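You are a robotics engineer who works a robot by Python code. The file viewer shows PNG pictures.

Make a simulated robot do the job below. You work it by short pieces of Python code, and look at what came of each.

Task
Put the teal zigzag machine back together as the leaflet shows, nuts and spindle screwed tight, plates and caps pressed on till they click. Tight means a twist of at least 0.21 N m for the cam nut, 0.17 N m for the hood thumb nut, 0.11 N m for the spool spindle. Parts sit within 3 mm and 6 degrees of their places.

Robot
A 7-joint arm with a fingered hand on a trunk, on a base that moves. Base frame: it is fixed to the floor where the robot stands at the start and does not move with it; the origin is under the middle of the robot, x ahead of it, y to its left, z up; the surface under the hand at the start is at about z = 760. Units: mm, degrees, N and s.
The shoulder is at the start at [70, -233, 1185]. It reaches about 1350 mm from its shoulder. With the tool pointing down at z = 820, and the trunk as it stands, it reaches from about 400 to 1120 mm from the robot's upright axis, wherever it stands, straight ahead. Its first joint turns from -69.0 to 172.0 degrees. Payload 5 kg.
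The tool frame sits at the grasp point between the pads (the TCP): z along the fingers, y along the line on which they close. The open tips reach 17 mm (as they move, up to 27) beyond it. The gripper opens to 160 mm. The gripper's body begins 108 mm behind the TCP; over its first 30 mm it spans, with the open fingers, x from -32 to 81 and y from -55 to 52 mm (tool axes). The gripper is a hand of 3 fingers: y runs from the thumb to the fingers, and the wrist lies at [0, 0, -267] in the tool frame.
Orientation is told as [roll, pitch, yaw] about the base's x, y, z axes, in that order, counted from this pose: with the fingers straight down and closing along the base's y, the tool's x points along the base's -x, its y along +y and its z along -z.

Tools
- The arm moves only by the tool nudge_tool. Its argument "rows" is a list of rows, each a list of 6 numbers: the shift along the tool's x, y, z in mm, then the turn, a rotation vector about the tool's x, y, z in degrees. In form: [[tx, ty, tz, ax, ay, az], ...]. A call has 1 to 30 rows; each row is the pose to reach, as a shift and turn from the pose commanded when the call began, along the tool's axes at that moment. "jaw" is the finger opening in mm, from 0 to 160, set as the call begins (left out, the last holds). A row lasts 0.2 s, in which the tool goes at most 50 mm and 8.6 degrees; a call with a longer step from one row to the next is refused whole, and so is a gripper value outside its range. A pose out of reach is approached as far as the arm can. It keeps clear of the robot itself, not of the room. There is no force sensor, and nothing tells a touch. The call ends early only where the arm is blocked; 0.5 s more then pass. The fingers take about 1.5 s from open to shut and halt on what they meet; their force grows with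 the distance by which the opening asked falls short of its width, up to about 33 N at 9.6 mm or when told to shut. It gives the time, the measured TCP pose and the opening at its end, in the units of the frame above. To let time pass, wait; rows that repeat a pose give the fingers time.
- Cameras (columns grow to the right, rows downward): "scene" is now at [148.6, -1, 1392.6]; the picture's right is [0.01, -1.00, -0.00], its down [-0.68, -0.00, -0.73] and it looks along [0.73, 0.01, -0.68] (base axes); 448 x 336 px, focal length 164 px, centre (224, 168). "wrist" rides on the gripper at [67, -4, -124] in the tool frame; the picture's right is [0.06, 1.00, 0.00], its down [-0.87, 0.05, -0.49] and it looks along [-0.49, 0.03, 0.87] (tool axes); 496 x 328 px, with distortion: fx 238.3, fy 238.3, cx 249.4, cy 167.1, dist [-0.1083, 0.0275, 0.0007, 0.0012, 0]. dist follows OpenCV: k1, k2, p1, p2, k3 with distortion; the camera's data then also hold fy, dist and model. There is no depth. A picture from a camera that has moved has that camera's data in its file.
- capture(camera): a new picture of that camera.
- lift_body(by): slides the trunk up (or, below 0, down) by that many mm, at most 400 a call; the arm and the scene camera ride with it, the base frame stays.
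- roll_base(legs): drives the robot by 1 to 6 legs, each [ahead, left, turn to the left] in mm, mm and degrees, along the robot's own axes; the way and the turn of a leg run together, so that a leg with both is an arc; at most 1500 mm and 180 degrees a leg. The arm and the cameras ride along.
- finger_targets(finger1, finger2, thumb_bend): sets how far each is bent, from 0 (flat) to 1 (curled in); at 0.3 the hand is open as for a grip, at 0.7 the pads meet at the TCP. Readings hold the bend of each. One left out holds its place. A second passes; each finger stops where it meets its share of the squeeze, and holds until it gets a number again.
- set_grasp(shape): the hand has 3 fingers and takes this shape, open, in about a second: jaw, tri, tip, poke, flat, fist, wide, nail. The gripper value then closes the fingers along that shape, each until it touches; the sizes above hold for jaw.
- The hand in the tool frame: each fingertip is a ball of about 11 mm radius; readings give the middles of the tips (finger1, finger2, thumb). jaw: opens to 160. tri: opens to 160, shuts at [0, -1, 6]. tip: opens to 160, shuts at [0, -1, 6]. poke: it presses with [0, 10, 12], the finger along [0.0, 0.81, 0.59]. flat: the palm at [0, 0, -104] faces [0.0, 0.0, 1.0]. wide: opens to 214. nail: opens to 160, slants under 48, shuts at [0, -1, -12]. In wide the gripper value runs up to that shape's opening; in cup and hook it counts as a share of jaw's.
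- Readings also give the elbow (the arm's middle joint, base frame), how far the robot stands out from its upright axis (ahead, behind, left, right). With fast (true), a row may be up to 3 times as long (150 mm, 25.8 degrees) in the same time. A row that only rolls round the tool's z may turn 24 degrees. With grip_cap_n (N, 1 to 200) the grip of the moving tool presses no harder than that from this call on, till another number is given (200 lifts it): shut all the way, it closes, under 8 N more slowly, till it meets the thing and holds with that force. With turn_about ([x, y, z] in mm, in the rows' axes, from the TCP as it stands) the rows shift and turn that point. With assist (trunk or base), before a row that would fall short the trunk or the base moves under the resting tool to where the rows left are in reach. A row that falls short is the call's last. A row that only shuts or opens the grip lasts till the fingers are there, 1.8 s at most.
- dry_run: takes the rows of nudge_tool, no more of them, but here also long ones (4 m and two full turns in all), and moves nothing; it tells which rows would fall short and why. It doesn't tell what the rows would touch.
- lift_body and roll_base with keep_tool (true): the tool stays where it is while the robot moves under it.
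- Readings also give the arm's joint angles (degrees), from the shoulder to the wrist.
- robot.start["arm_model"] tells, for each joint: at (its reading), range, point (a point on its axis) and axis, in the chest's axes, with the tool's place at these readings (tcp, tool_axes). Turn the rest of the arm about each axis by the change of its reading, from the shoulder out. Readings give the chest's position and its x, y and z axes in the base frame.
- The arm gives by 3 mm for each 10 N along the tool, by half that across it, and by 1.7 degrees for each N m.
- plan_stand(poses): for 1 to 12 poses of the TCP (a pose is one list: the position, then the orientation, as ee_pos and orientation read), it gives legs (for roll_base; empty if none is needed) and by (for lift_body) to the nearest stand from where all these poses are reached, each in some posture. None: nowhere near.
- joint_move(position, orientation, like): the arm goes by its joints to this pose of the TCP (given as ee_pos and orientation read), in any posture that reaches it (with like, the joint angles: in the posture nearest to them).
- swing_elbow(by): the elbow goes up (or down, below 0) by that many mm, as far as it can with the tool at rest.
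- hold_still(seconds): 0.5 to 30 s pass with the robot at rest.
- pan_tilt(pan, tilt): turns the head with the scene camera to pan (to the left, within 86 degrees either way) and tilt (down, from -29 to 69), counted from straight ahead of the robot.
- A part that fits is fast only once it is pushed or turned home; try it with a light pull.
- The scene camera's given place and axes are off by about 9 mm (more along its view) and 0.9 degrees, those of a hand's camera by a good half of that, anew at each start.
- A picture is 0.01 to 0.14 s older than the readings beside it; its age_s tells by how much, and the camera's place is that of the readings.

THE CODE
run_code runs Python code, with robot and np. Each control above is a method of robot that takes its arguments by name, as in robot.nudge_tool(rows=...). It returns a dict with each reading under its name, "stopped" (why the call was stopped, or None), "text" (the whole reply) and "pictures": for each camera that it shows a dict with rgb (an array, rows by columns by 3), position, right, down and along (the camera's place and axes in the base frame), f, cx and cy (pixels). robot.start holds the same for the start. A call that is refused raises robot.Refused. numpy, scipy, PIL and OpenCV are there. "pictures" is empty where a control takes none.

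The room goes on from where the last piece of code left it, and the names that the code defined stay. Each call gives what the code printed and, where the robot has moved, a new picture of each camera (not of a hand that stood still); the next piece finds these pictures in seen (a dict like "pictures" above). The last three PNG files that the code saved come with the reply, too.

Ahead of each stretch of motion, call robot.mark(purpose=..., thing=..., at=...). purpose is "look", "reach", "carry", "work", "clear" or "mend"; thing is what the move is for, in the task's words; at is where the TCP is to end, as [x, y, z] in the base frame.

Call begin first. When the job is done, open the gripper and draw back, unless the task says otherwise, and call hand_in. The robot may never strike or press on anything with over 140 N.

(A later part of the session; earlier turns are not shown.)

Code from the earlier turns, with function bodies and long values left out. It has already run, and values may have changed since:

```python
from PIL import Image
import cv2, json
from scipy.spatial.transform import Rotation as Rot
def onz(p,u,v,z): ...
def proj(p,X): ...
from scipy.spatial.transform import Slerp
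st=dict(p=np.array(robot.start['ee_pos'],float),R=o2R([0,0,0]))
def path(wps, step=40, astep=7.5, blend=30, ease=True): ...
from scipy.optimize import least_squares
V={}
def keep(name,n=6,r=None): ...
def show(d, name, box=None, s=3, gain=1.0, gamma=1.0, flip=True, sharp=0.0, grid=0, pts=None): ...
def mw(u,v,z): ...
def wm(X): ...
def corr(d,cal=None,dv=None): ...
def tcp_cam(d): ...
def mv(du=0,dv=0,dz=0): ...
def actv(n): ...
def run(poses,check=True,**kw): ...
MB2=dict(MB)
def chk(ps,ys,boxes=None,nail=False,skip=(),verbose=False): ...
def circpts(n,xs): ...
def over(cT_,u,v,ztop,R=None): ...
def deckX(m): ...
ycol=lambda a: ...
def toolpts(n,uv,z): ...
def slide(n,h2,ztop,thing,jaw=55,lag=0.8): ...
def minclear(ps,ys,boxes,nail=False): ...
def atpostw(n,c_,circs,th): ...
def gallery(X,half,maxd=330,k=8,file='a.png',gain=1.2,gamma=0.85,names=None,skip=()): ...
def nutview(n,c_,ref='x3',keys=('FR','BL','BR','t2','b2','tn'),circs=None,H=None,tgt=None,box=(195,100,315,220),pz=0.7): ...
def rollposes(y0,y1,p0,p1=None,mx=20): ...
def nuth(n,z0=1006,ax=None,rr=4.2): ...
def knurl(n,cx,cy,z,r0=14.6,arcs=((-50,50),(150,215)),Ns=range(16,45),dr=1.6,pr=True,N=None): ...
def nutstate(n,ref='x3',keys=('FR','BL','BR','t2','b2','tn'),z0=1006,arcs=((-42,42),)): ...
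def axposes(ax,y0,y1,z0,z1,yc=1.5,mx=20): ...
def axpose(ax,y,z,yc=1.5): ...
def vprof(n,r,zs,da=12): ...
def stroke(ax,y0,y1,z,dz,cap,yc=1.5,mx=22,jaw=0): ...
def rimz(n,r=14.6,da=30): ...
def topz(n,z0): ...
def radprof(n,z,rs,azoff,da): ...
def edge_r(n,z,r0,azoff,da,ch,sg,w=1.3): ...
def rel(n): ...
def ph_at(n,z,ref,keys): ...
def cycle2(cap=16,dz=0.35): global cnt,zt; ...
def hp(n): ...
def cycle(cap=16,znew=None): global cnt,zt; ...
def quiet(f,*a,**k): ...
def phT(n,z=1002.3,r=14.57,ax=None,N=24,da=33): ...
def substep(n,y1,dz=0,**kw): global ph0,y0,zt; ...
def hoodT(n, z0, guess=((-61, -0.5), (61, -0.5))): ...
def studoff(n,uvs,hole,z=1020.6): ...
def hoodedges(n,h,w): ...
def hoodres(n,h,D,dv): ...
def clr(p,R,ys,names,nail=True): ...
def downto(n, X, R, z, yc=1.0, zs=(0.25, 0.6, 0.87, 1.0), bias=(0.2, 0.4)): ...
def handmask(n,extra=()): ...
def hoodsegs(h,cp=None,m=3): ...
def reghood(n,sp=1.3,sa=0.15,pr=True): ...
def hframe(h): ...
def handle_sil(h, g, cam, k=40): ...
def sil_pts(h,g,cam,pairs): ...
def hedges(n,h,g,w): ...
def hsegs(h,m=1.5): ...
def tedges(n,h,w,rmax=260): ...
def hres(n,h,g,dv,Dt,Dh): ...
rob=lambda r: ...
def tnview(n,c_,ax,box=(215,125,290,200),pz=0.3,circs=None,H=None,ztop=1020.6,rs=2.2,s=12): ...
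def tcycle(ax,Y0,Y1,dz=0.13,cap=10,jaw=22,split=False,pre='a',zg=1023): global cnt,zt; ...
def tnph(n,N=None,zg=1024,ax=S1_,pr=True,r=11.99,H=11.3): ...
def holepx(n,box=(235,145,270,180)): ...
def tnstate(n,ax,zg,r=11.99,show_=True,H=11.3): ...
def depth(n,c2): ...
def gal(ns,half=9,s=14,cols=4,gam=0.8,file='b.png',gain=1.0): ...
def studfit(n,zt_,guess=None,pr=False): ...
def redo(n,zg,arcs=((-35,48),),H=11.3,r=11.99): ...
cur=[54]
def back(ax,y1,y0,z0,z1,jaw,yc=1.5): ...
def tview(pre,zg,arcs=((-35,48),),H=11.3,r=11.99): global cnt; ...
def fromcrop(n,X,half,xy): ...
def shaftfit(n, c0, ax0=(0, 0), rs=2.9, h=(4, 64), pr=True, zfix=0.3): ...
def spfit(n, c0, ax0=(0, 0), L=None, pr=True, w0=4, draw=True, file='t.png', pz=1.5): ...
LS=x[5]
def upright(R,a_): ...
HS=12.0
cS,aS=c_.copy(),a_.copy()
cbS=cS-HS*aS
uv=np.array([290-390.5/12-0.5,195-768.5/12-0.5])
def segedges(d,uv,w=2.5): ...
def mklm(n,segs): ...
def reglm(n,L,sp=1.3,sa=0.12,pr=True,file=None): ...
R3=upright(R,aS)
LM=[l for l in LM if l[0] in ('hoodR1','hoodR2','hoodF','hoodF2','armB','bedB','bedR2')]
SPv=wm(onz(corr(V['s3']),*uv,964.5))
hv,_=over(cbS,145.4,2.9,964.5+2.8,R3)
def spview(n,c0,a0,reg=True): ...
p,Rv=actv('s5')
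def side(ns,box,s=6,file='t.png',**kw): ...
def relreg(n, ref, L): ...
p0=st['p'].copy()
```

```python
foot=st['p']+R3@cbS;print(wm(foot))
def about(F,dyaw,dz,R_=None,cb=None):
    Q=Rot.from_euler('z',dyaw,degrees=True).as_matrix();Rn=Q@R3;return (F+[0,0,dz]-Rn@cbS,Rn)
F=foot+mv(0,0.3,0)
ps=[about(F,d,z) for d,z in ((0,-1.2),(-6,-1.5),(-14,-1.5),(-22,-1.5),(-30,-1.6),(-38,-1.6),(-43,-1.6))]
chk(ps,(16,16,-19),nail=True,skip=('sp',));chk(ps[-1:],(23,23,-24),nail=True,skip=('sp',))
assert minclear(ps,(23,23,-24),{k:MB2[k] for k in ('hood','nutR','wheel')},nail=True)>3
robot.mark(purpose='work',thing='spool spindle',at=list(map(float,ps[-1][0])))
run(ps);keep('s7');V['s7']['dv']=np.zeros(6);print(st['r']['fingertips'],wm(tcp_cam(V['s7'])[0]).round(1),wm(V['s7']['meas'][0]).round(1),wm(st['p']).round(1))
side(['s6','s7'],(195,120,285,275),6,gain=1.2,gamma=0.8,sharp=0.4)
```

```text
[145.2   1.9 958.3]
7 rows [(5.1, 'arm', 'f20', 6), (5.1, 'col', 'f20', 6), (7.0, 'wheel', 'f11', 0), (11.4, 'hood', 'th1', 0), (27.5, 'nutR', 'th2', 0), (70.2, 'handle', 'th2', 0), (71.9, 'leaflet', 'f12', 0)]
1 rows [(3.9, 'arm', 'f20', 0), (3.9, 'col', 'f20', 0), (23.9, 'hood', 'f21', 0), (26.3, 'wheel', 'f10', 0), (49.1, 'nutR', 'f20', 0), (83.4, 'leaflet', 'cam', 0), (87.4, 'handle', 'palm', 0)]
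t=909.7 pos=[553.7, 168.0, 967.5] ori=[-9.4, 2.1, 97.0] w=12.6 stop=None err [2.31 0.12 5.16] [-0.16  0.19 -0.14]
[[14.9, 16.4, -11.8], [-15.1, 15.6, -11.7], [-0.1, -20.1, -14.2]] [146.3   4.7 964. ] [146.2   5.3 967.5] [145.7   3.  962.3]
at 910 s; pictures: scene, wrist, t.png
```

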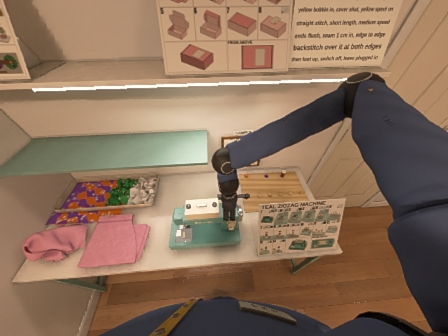

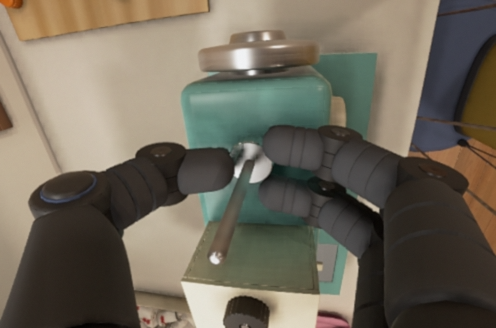

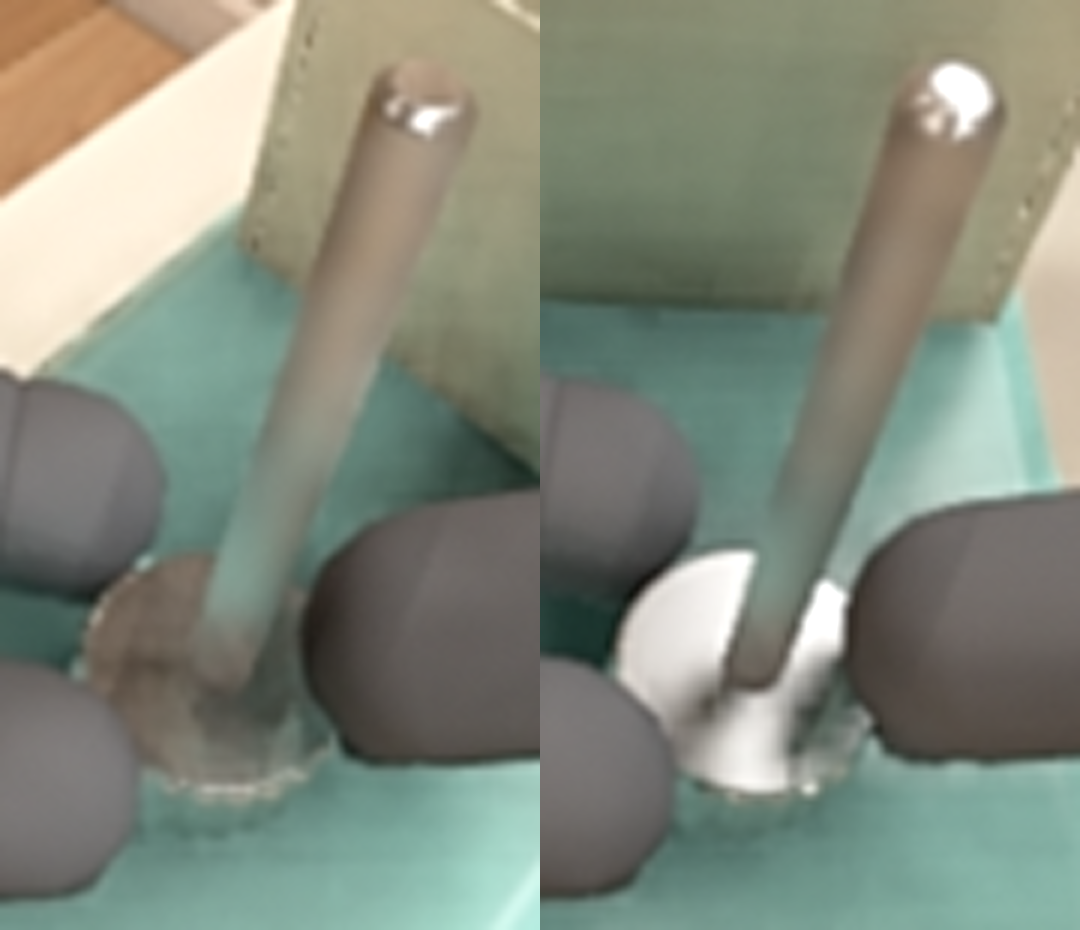

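```python
AXN=np.array([145.2,3.2]);zt=961.5
p0,Rq=st['p'].copy(),st['R']
ps=[(p0+[0,0,1.0],Rq)]
pe,Re=axpose(AXN,128,zt,1.0);sl=Slerp([0,1],Rot.from_matrix(np.array([Rq,Re])))
for t in (0.1,0.27,0.44,0.61,0.78,0.92,1): ps.append((p0+[0,0,1.0]+(pe-p0-[0,0,1.0])*t,sl(t).as_matrix()))
chk(ps,(24,24,-25),nail=True,skip=('sp',))
assert minclear(ps,(24,24,-25),{k:MB2[k] for k in ('hood','nutR','wheel')},nail=True)>3
run(ps,jaw=24);keep('s8');V['s8']['dv']=np.zeros(6);print(st['r']['fingertips'],wm(tcp_cam(V['s8'])[0]).round(1),wm(V['s8']['meas'][0]).round(1),wm(st['p']).round(1))
c_,a_,x=spfit('s8',np.array([0,2,-10.]),(0,0),L=LS,w0=4)
show(V['s8'],'a.png',(215,120,290,200),12,gain=1.3,gamma=0.8,sharp=0.6)
```

```text
8 rows [(4.7, 'arm', 'f20', 0), (4.7, 'col', 'f20', 0), (7.6, 'hood', 'th1', 7), (10.6, 'wheel', 'f11', 7), (30.0, 'nutR', 'th2', 7), (69.0, 'handle', 'th2', 7), (71.0, 'leaflet', 'f12', 7)]
t=912.2 pos=[553.1, 170.2, 960.5] ori=[-0.4, 0.0, 142.1] w=23.0 stop=None err [ 1.08  0.99 -1.  ] [ 0.32 -0.25 -0.2 ]
[[15.0, 23.7, -11.8], [-15.2, 22.5, -11.1], [0.3, -23.5, -13.8]] [143.7   5.2 961.2] [143.9   5.3 960.5] [144.6   4.  961.5]
s8 c [  1.05   2.62 -11.26] lean deg [-0.39 -0.05] L 68.8 r 12.71 [15, 16, 4, 13, 7, 7, 10]
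at 912 s; pictures: scene, wrist, t.png, a.png
```

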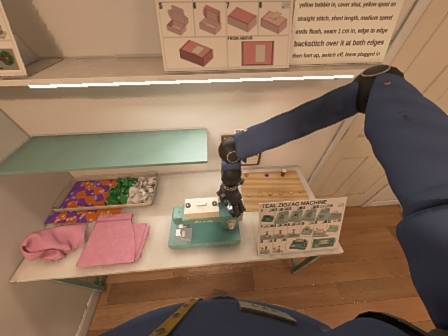

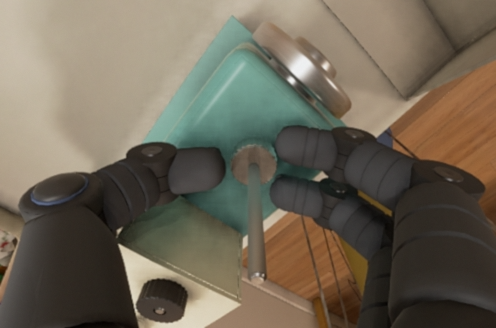

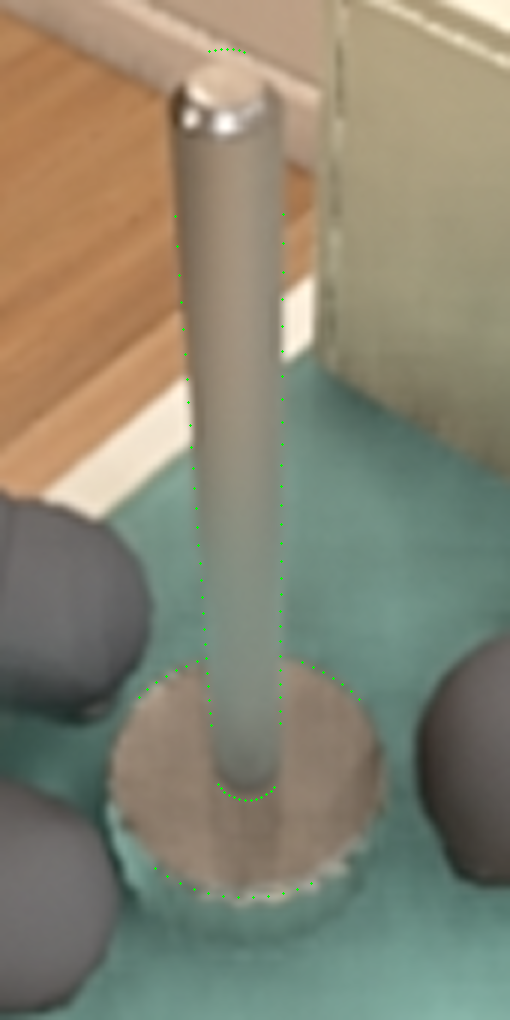

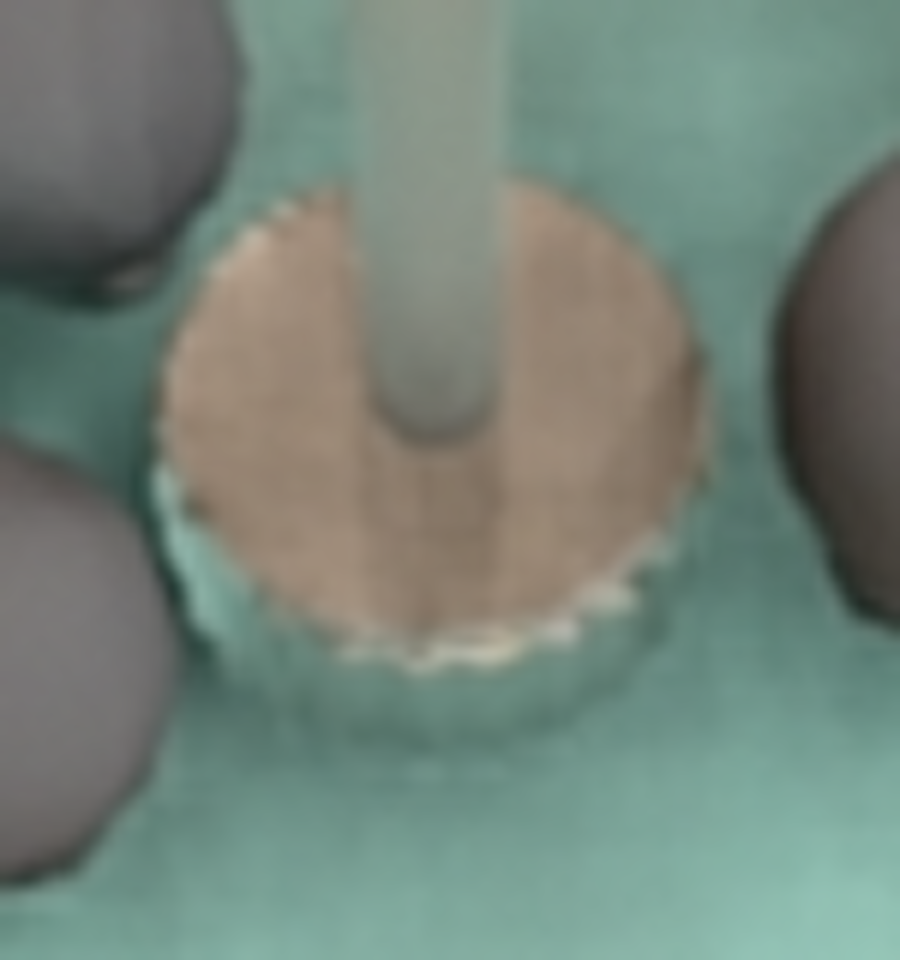

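```python
AXN=np.array([145.6,3.1]);zt=961.3;cnt=9;SL=[]
V['s8']['dv']=np.zeros(6)
def tipuv(n,guess=(257.5,279.5)):
    # far edge of the shaft's tip cap and the shaft's middle column
    g=V[n]['f32'];rows=np.arange(245,268,1.0);xs=np.arange(238,280,0.1);cs=[]
    sub=cv2.resize(g[255:300,238:280],None,fx=6,fy=6,interpolation=cv2.INTER_CUBIC).astype(np.float32)
    r=cv2.matchTemplate(sub,TIPT,cv2.TM_CCOEFF_NORMED);_,m,_,loc=cv2.minMaxLoc(r)
    return np.array([238+loc[0]/6,255+loc[1]/6])+TIPO,m
sub=cv2.resize(V['s8']['f32'][255:300,238:280],None,fx=6,fy=6,interpolation=cv2.INTER_CUBIC).astype(np.float32)
x0,y0=int((251-238)*6),int((271-255)*6);TIPT=sub[y0:y0+12*6,x0:x0+13*6].copy();TIPO=np.array([257.4-251,280.0-271])
show(V['s8'],'a.png',(130,200,300,328),7,flip=False,grid=10,pts=[tipuv('s8')[0]])
def scycle(Y0,Y1,dz,cap,first=False):
    global zt,cnt
    if not first: quiet(back,AXN,cur[0],Y0,zt,zt-dz,24,1.0);zt-=dz
    n='s%d'%cnt;cnt+=1;keep(n);V[n]['dv']=np.zeros(6);uv_,m=tipuv(n)
    quiet(stroke,AXN,Y0,Y1,zt,0,cap,1.0);cur[0]=Y1
    n2='s%d'%cnt;cnt+=1;keep(n2);V[n2]['dv']=np.zeros(6);p,R_=actv(n2);pc,Rc=V[n2]['cmd'];pm,Rm=V[n2]['meas']
    rz=0.5*(Rot.from_matrix(Rc.T@R_).as_rotvec(degrees=True)[2]+Rot.from_matrix(Rc.T@Rm).as_rotvec(degrees=True)[2]);dev=Rc.T@(0.5*(p+pm)-pc);tp=V[n2]['tips']
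    print(n,'t',st['r']['time_s'],'tip',uv_.round(1),'%.2f'%m,'| rz %.2f'%rz,'dev',dev.round(1),tp.tolist());SL.append((n,n2))
    return rz,dev,tp
scycle(128,64,0,12,first=True)
scycle(130,64,0.12,12)
side([SL[-1][0],SL[-1][1]],(195,120,300,295),5,gain=1.2,gamma=0.8,sharp=0.4)
```

```text
s9 t 914.3 tip [257.4 280. ] 1.00 | rz 0.22 dev [-0.4 -1.1  0.3] [[15.2, 16.8, -11.1], [-15.2, 17.5, -11.1], [-0.1, -19.5, -14.3]]
s11 t 918.3 tip [259.2 282.7] 0.91 | rz 0.46 dev [-0.3 -2.2  0.1] [[15.0, 16.8, -12.4], [-14.7, 17.6, -12.6], [-0.3, -18.8, -13.9]]
at 918 s; pictures: scene, wrist, a.png, t.png
```

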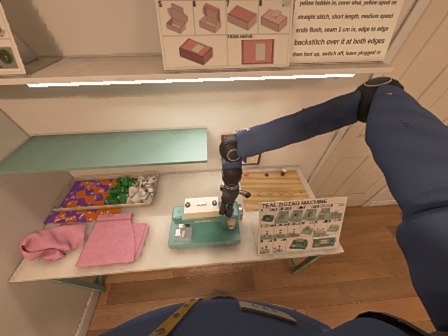

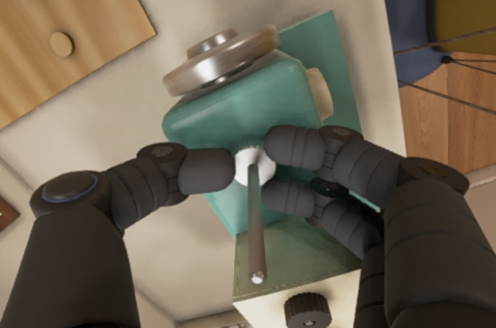

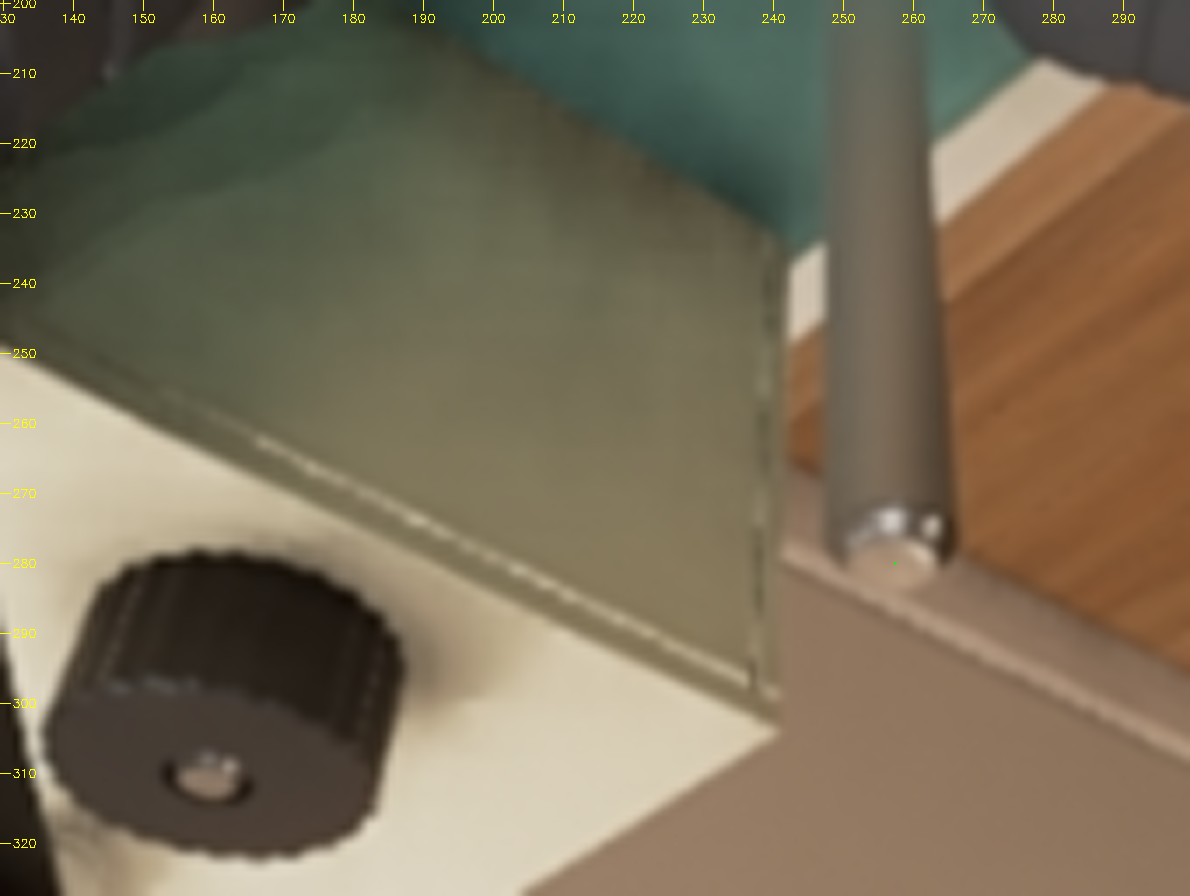

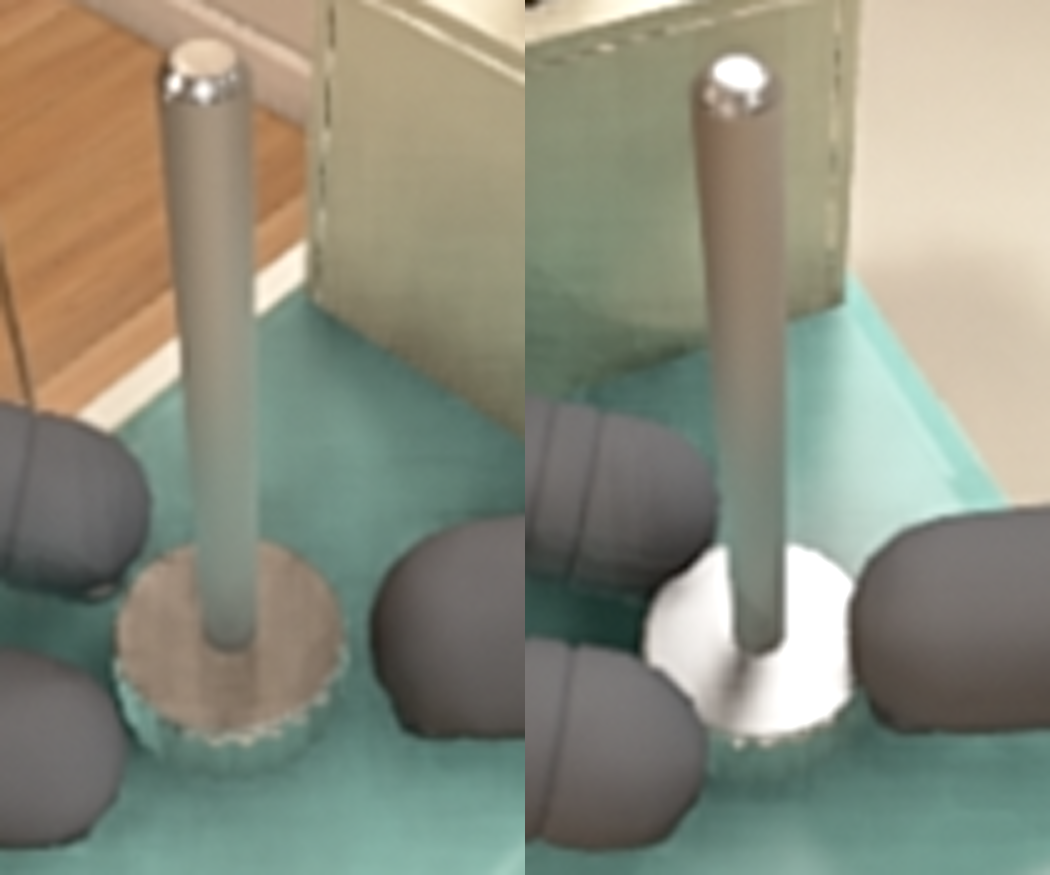

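```python
def tmatch(ref,n,uv,h=6,w=8,s=6):
    def cut(k,c,r):
        M=np.array([[1/s,0,c[0]-r],[0,1/s,c[1]-r]],np.float32);return cv2.warpAffine(V[k]['f32'],M,(2*r*s+1,2*r*s+1),flags=cv2.INTER_CUBIC|cv2.WARP_INVERSE_MAP,borderMode=cv2.BORDER_REPLICATE)
    r=cv2.matchTemplate(cut(n,uv,h+w),cut(ref,uv,h),cv2.TM_CCOEFF_NORMED);_,m,_,(i,j)=cv2.minMaxLoc(r);d=np.array([i,j],float)
    if 0<i<r.shape[1]-1 and 0<j<r.shape[0]-1: d+=[0.5*(r[j,i-1]-r[j,i+1])/(r[j,i-1]-2*r[j,i]+r[j,i+1]),0.5*(r[j-1,i]-r[j+1,i])/(r[j-1,i]-2*r[j,i]+r[j+1,i])]
    return np.array(uv)+d/s-w,m
ref='s11';cr=corr(V[ref]);FP=[]
for X in (mw(90.5,-36,1009.4),mw(90.5,-36,956),mw(73,3,1021),mw(196,72,821.9),mw(215,45,915)):
    uv_=proj(cr,X)[0];FP.append((uv_,X))
tip0=np.array([259.2,281.5]);show(V[ref],'a.png',None,2,flip=False,pts=[f[0] for f in FP]+[tip0])
def spheight(n):
    ob=[(tmatch(ref,n,f[0],h=8)[0],f[1]) for f in FP[:4]];d=V[n]
    s=least_squares(lambda y:np.r_[np.concatenate([(proj(corr(d,dv=y),X)[0]-u_)/0.15 for u_,X in ob]),y[:3]/2,y[3:]/0.1],np.zeros(6),loss='soft_l1');c=corr(d,dv=s.x)
    t,m=tmatch(ref,n,tip0-[0,3],h=6);T0=onz(cr,*(tip0-[0,3]),1038.);s2=least_squares(lambda z:proj(c,T0+[0,0,z[0]])[0]-t,[0.]);return s2.x[0],np.abs(s.fun[:8]).max()*0.15,m,s2.fun.round(1)
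for i in range(6):
    rz,dev,tp=scycle(130,64,0.13,13)
    print('    height %.2f res %.2f m %.2f'%spheight(SL[-1][0])[:3])
    if rz<-0.2 or abs(tp[0,1]-tp[1,1])>3.5 or abs(dev[0])>2.5: print('look');break
print(zt)
```

```text
s13 t 922.7 tip [257.7 277.2] 0.96 | rz 0.25 dev [ 0.4 -1.6 -1.6] [[14.7, 16.1, -11.3], [-14.8, 16.6, -11.9], [-0.4, -18.9, -13.6]]
    height -0.25 res 1.10 m 0.94
s15 t 926.8 tip [256.7 280.3] 0.95 | rz 0.25 dev [ 0.5 -0.9 -0.6] [[15.4, 14.2, -12.0], [-14.9, 17.3, -10.7], [-0.5, -19.0, -13.9]]
    height -0.43 res 0.92 m 0.94
s17 t 931.2 tip [256.9 280.7] 0.96 | rz 0.09 dev [ 0.8 -1.  -0.2] [[14.6, 17.5, -11.7], [-15.6, 16.8, -12.6], [-0.6, -19.1, -13.6]]
    height -0.62 res 0.51 m 0.94
s19 t 935.3 tip [258.7 277.5] 0.95 | rz 0.50 dev [ 0.3 -2.3 -1.7] [[14.9, 15.8, -11.9], [-14.5, 18.1, -11.4], [-0.5, -18.8, -14.9]]
    height -0.85 res 0.79 m 0.90
s21 t 939.0 tip [257.7 277.5] 0.93 | rz 0.44 dev [-0.3 -0.9 -0.9] [[14.6, 16.4, -11.4], [-15.4, 16.2, -11.2], [-0.5, -20.4, -13.4]]
    height -0.94 res 0.69 m 0.93
s23 t 943.5 tip [255.7 278. ] 0.93 | rz 0.23 dev [-0.5 -1.4 -1.6] [[15.1, 17.2, -12.2], [-15.0, 16.5, -10.8], [0.0, -19.1, -13.9]]
    height -1.08 res 1.31 m 0.92
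960.4
at 943 s; pictures: scene, wrist, a.png
```

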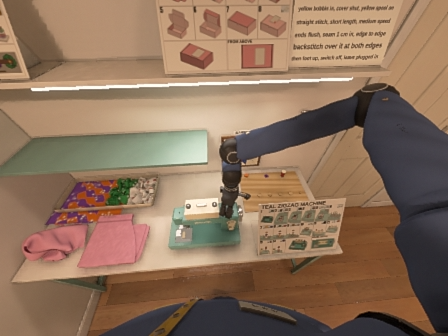

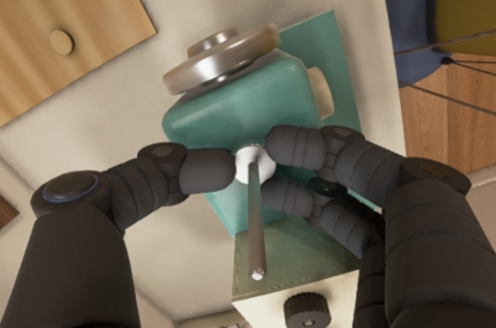

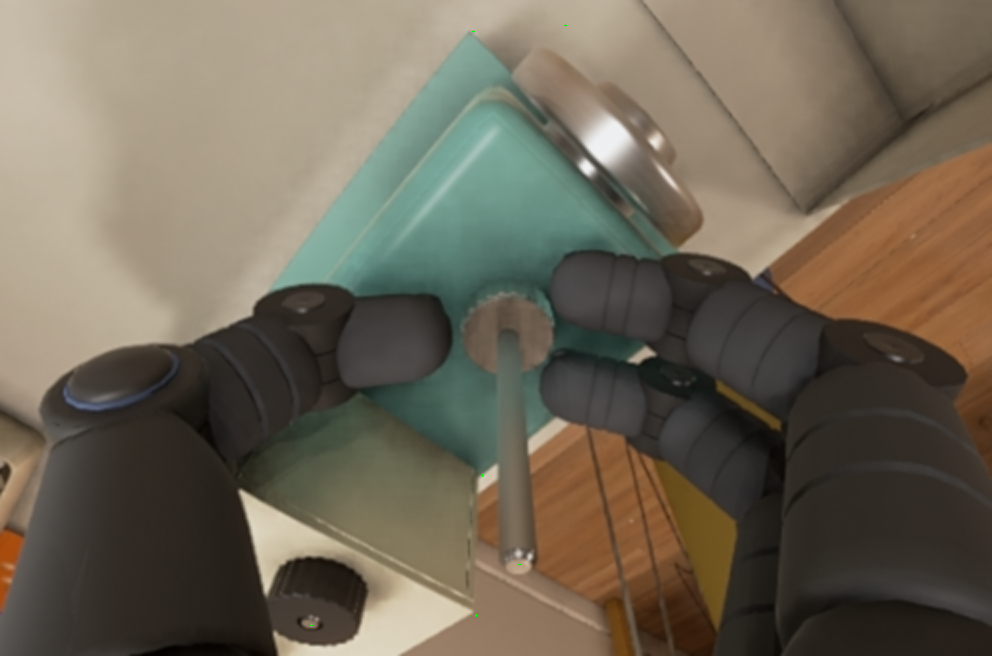

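```python
for i in range(9):
    rz,dev,tp=scycle(130,64,0.12,14)
    print('    height %.2f res %.2f m %.2f'%spheight(SL[-1][0])[:3])
    if rz<-0.12 or abs(tp[0,1]-tp[1,1])>4 or abs(dev[0])>2.5: print('look');break
print(zt)
side([SL[-1][0],SL[-1][1]],(215,120,290,200),8,gain=1.2,gamma=0.8,sharp=0.4)
```

```text
s25 t 947.8 tip [258.2 279.2] 0.95 | rz 0.61 dev [ 0.1 -1.3 -0.2] [[15.2, 15.6, -12.1], [-15.1, 17.2, -11.5], [-0.3, -20.3, -14.1]]
    height -1.12 res 0.06 m 0.95
s27 t 951.9 tip [254.2 282.8] 0.95 | rz 0.46 dev [ 0.5 -0.5 -1.4] [[14.9, 15.2, -11.2], [-15.0, 17.2, -11.4], [0.3, -20.9, -14.3]]
    height -1.38 res 1.09 m 0.95
s29 t 956.2 tip [254.1 276.7] 0.95 | rz 0.41 dev [-0.6 -0.7 -1.3] [[15.2, 15.7, -11.7], [-15.2, 16.9, -12.3], [-0.4, -20.2, -13.4]]
    height -1.62 res 1.62 m 0.95
s31 t 960.6 tip [260.4 279.5] 0.95 | rz 0.21 dev [-0.  -1.4 -1.4] [[15.0, 16.7, -11.2], [-14.8, 17.8, -10.6], [-0.1, -19.7, -13.3]]
    height -1.48 res 0.36 m 0.92
s33 t 964.9 tip [256.2 277.2] 0.94 | rz 0.50 dev [-0.6 -2.1 -1.6] [[14.0, 16.2, -12.4], [-14.8, 17.2, -10.9], [0.0, -19.0, -14.2]]
    height -1.95 res 0.96 m 0.92
s35 t 969.2 tip [256.9 277.7] 0.95 | rz 0.09 dev [ 0.8 -1.6 -0.2] [[15.2, 15.4, -12.5], [-14.9, 17.8, -11.8], [0.3, -19.5, -13.9]]
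    height -2.08 res 0.53 m 0.92
s37 t 973.6 tip [255.9 278. ] 0.92 | rz 0.31 dev [-0.1 -0.8 -0.5] [[15.1, 16.0, -10.6], [-14.7, 16.5, -11.1], [0.3, -19.1, -13.6]]
    height -2.38 res 0.66 m 0.94
s39 t 978.1 tip [254.6 278.8] 0.95 | rz 0.50 dev [ 0.2 -1.8 -1.3] [[14.8, 15.6, -10.6], [-15.0, 18.0, -10.6], [0.4, -20.1, -13.0]]
    height -2.44 res 0.91 m 0.96
s41 t 982.4 tip [256.4 277.2] 0.95 | rz 0.31 dev [ 0.  -0.5 -0.3] [[14.5, 15.1, -12.0], [-14.9, 16.0, -12.1], [0.2, -19.9, -14.3]]
    height -2.73 res 0.54 m 0.95
959.3199999999999
at 982 s; pictures: scene, wrist, t.png
```

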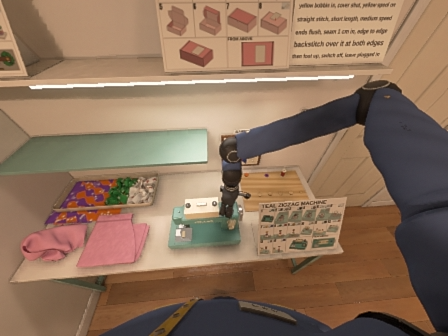

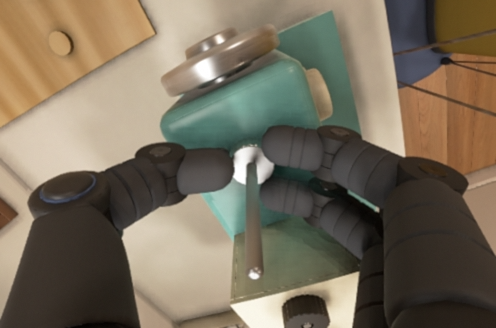

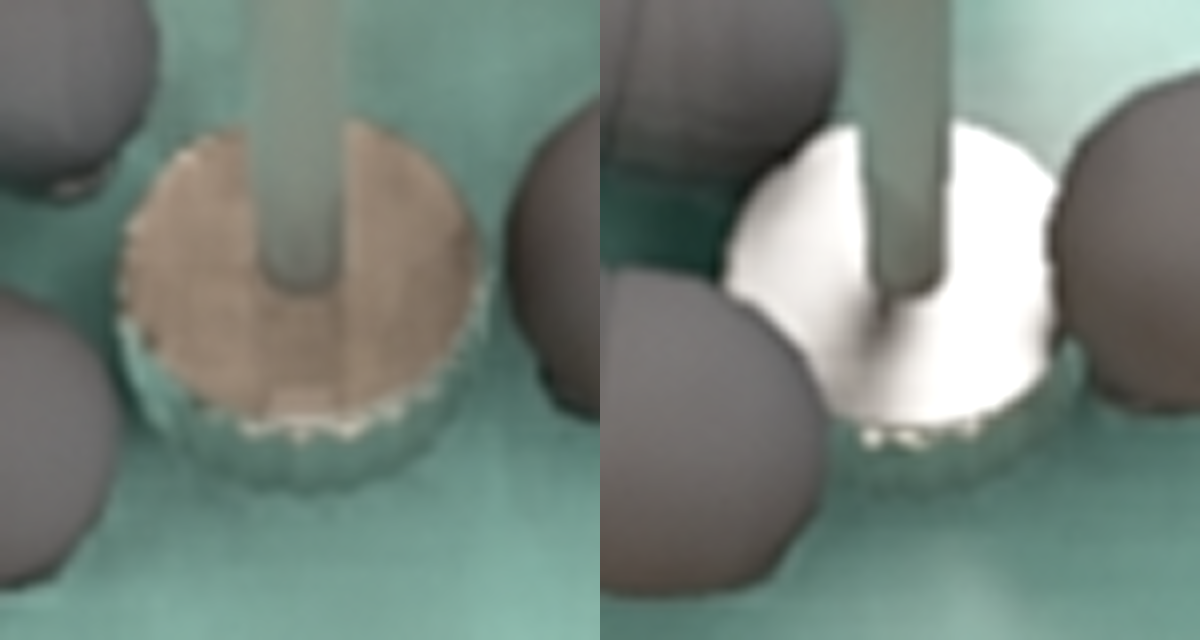

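```python
for i in range(7):
    rz,dev,tp=scycle(130,64,0.09,20)
    print('    height %.2f res %.2f m %.2f'%spheight(SL[-1][0])[:3])
    if rz<-0.08 or abs(tp[0,1]-tp[1,1])>4 or abs(dev[0])>2.2: print('look');break
print(zt)
side([SL[-1][0],SL[-1][1]],(215,120,290,200),8,gain=1.2,gamma=0.8,sharp=0.4)
```

```text
s43 t 987.2 tip [256.9 277.3] 0.95 | rz 0.11 dev [-0.7 -1.5 -0.4] [[14.7, 16.2, -11.6], [-14.6, 16.2, -11.2], [-0.1, -20.3, -12.8]]
    height -2.83 res 0.25 m 0.94
s45 t 991.7 tip [256.4 276.3] 0.94 | rz 0.19 dev [ 0.  -1.6 -1.2] [[15.5, 15.8, -11.0], [-15.0, 16.3, -11.5], [-0.2, -20.2, -14.4]]
    height -3.15 res 0.69 m 0.90
s47 t 996.5 tip [255.6 276. ] 0.93 | rz 0.25 dev [-0.7 -0.2 -0.9] [[15.2, 15.6, -11.1], [-14.6, 16.3, -11.2], [-0.2, -19.8, -13.9]]
    height -3.28 res 0.71 m 0.91
s49 t 1000.6 tip [255.9 275.5] 0.95 | rz 0.33 dev [ 0.4 -0.4 -1.6] [[14.8, 15.4, -12.0], [-15.1, 17.6, -11.0], [0.2, -20.0, -14.0]]
    height -3.21 res 0.46 m 0.91
s51 t 1004.8 tip [252.6 275.8] 0.94 | rz 0.55 dev [ 1.3 -1.6 -1.2] [[15.3, 16.3, -10.7], [-14.7, 17.0, -11.3], [0.5, -19.6, -14.6]]
    height -3.57 res 1.65 m 0.91
s53 t 1009.1 tip [255.2 276.5] 0.94 | rz -0.20 dev [ 2.7 -1.7  0.1] [[14.9, 9.5, -13.5], [-14.8, 19.7, -11.4], [-0.1, -18.6, -15.3]]
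    height -3.74 res 0.45 m 0.95
look
958.7799999999997
at 1009 s; pictures: scene, wrist, t.png
```

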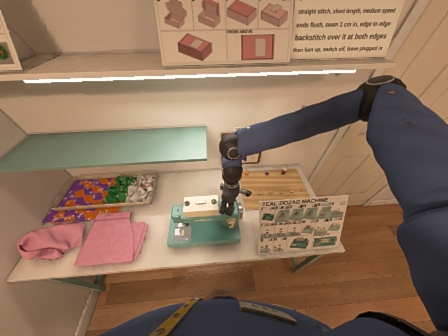

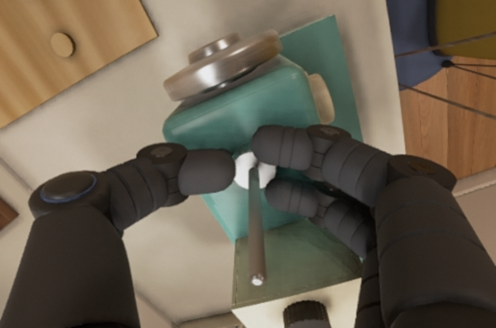

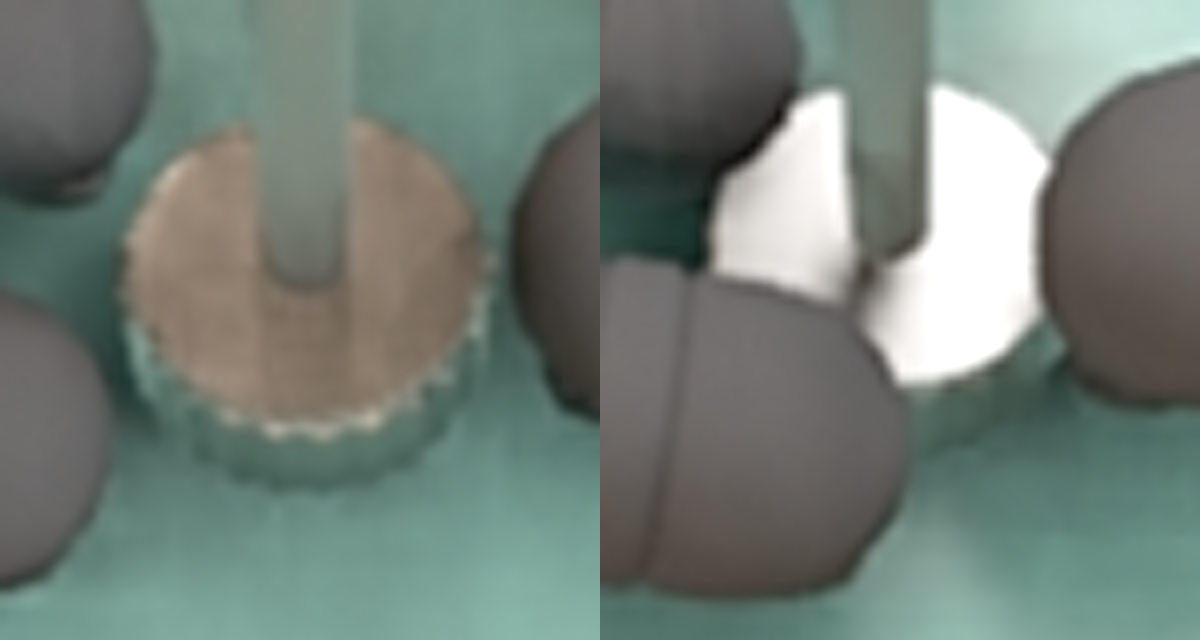

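```python
def wview():
    global cnt
    n='s%d'%cnt;cnt+=1;keep(n);V[n]['dv']=np.zeros(6);p,R_=actv(n);pc,Rc=V[n]['cmd'];pm,Rm=V[n]['meas']
    rz=0.5*(Rot.from_matrix(Rc.T@R_).as_rotvec(degrees=True)[2]+Rot.from_matrix(Rc.T@Rm).as_rotvec(degrees=True)[2]);dev=Rc.T@(0.5*(p+pm)-pc)
    print(n,'rz %.2f'%rz,'dev',dev.round(1),V[n]['tips'].tolist());return rz,dev
quiet(back,AXN,64,108,zt,zt,24,1.0);wview()
quiet(stroke,AXN,108,93,zt,0,27,1.0);rz,dev=wview();cur[0]=93
for Y in (85.5,78,70.5):
    if rz<-0.5: break
    quiet(run,[axpose(AXN,Y,zt,1.0)]);rz,dev=wview();cur[0]=Y
side(['s%d'%k for k in range(cnt-3,cnt)],(220,125,285,195),7,gain=1.2,gamma=0.8,sharp=0.4)
```

```text
s55 rz 0.01 dev [ 1.  -1.  -0.1] [[15.8, 21.4, -12.2], [-15.2, 22.7, -12.2], [0.4, -24.3, -13.0]]
s56 rz -0.33 dev [ 1.9 -1.2 -1.4] [[14.9, 13.8, -11.4], [-14.5, 19.7, -10.4], [-0.4, -19.5, -14.2]]
s57 rz -0.24 dev [ 2.8 -1.2 -0.8] [[14.8, 13.6, -11.8], [-14.5, 19.7, -10.4], [-0.4, -19.5, -14.2]]
s58 rz -0.20 dev [ 2.6 -2.  -1.1] [[14.5, 11.3, -12.2], [-14.5, 19.7, -10.4], [-0.4, -19.5, -14.2]]
s59 rz -0.42 dev [ 3.6 -1.5 -0.8] [[14.4, 10.7, -11.1], [-15.0, 20.1, -11.0], [-0.4, -19.5, -14.2]]
at 1015 s; pictures: scene, wrist, t.png
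```

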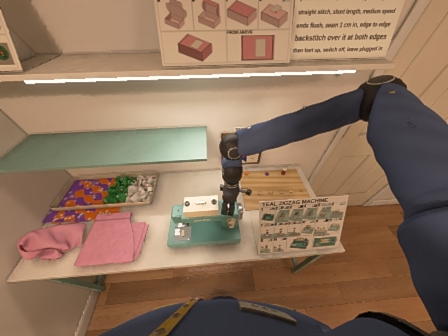

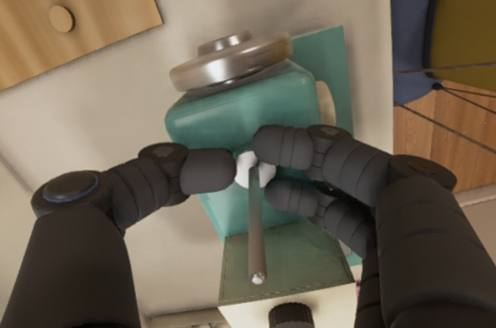

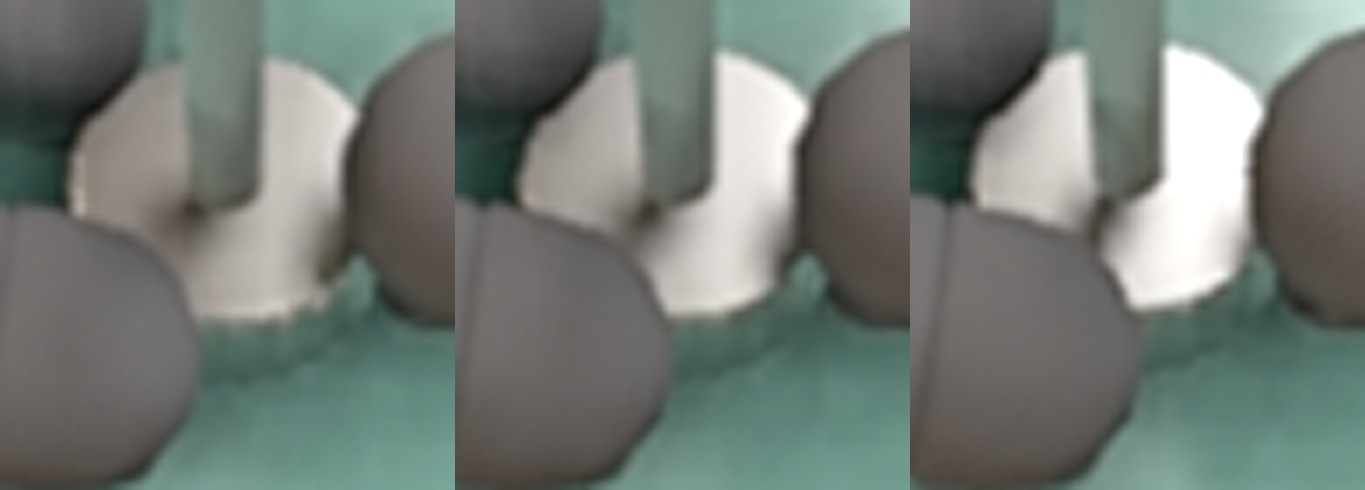

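```python
MB2.pop('sp',None);MB2['spin']=((132,-9,956),(158.5,17,968.5));MB2['shaft']=((142,1,956),(149,7.5,1038))
gallery(mw(306.6,365.3,775),28,maxd=520,k=12,file='a.png')
gallery(mw(-102.5,2,960),16,maxd=300,k=12,file='b.png')
show(V['LB'],'c.png',(125,60,220,165),10,gain=1.4,gamma=0.9,sharp=0.8)
```

```text
[(186, 'a2'), (201, 'a3'), (210, 'n2'), (211, 'n5'), (212, 'a1'), (240, 'u7'), (242, 'u6'), (262, 't2'), (262, 'd11'), (268, 'd4'), (268, 't1'), (270, 'd10'), (272, 'd9'), (276, 'd6'), (317, 'u12'), (320, 'u11'), (324, 'z2'), (338, 'z1'), (347, 'h9'), (348, 'c4'), (354, 'h5'), (355, 'h3'), (355, 'h4'), (366, 'h2'), (371, 'c1'), (397, 'h1'), (407, 'p8'), (516, 'r1')]
[(198, 'n29'), (199, 'n21'), (203, 'p23'), (206, 'a43'), (206, 'a37'), (207, 'a40'), (207, 'a17'), (207, 'a25'), (207, 'a34'), (207, 'a13'), (207, 'a27'), (207, 'a19'), (207, 'a29'), (208, 'a49'), (208, 'a31'), (208, 'a15'), (208, 'a11'), (208, 'a21'), (208, 'a23'), (209, 'a48'), (209, 'a47'), (209, 'a7'), (209, 'a9'), (211, 'a46'), (211, 'q5'), (211, 'q3'), (212, 'q2'), (213, 'a6'), (214, 'a5'), (215, 'q4'), (216, 'q1'), (219, 'a4'), (220, 'u5'), (220, 'x18'), (220, 'y5'), (220, 'u5a'), (220, 't5'), (221, 't5a'), (221, 'x15'), (221, 'x17'), (222, 'n17'), (223, 'n10'), (223, 'u10'), (223, 'y6'), (223, 'w8'), (223, 'u10a'), (224, 'y8'), (224, 'x13'), (224, 'w8a'), (227, 'y7'), (229, 'u15'), (229, 'u15a'), (230, 'w7'), (233, 'x30'), (233, 'x44'), (237, 'w6'), (237, 'z6'), (238, 'u9'), (238, 'z7'), (239, 'u14'), (240, 'u4'), (241, 't4'), (242, 'x50'), (244, 'u3'), (244, 'z5'), (245, 'u8'), (246, 'u13'), (248, 't3'), (250, 'z4'), (254, 'z3'), (284, 'z8'), (285, 'b41'), (289, 'c0'), (289, 'b47'), (289, 'b20'), (290, 'b8'), (291, 'b18'), (291, 'p13'), (291, 'b30'), (291, 'b36'), (291, 'b28'), (291, 'b12'),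 (291, 'b33'), (291, 'b16'), (292, 'b24'), (292, 'b39'), (292, 'b6'), (292, 'b22'), (292, 'b10'), (293, 'b26'), (293, 'b45'), (293, 'b14'), (293, 'b38'), (293, 'b32'), (293, 'b42'), (294, 'b46'), (294, 'b35'), (294, 'b44'), (294, 'b43'), (296, 'p20'), (299, 'p18'), (299, 'p17')]
at 1015 s; pictures: a.png, b.png, c.png
```

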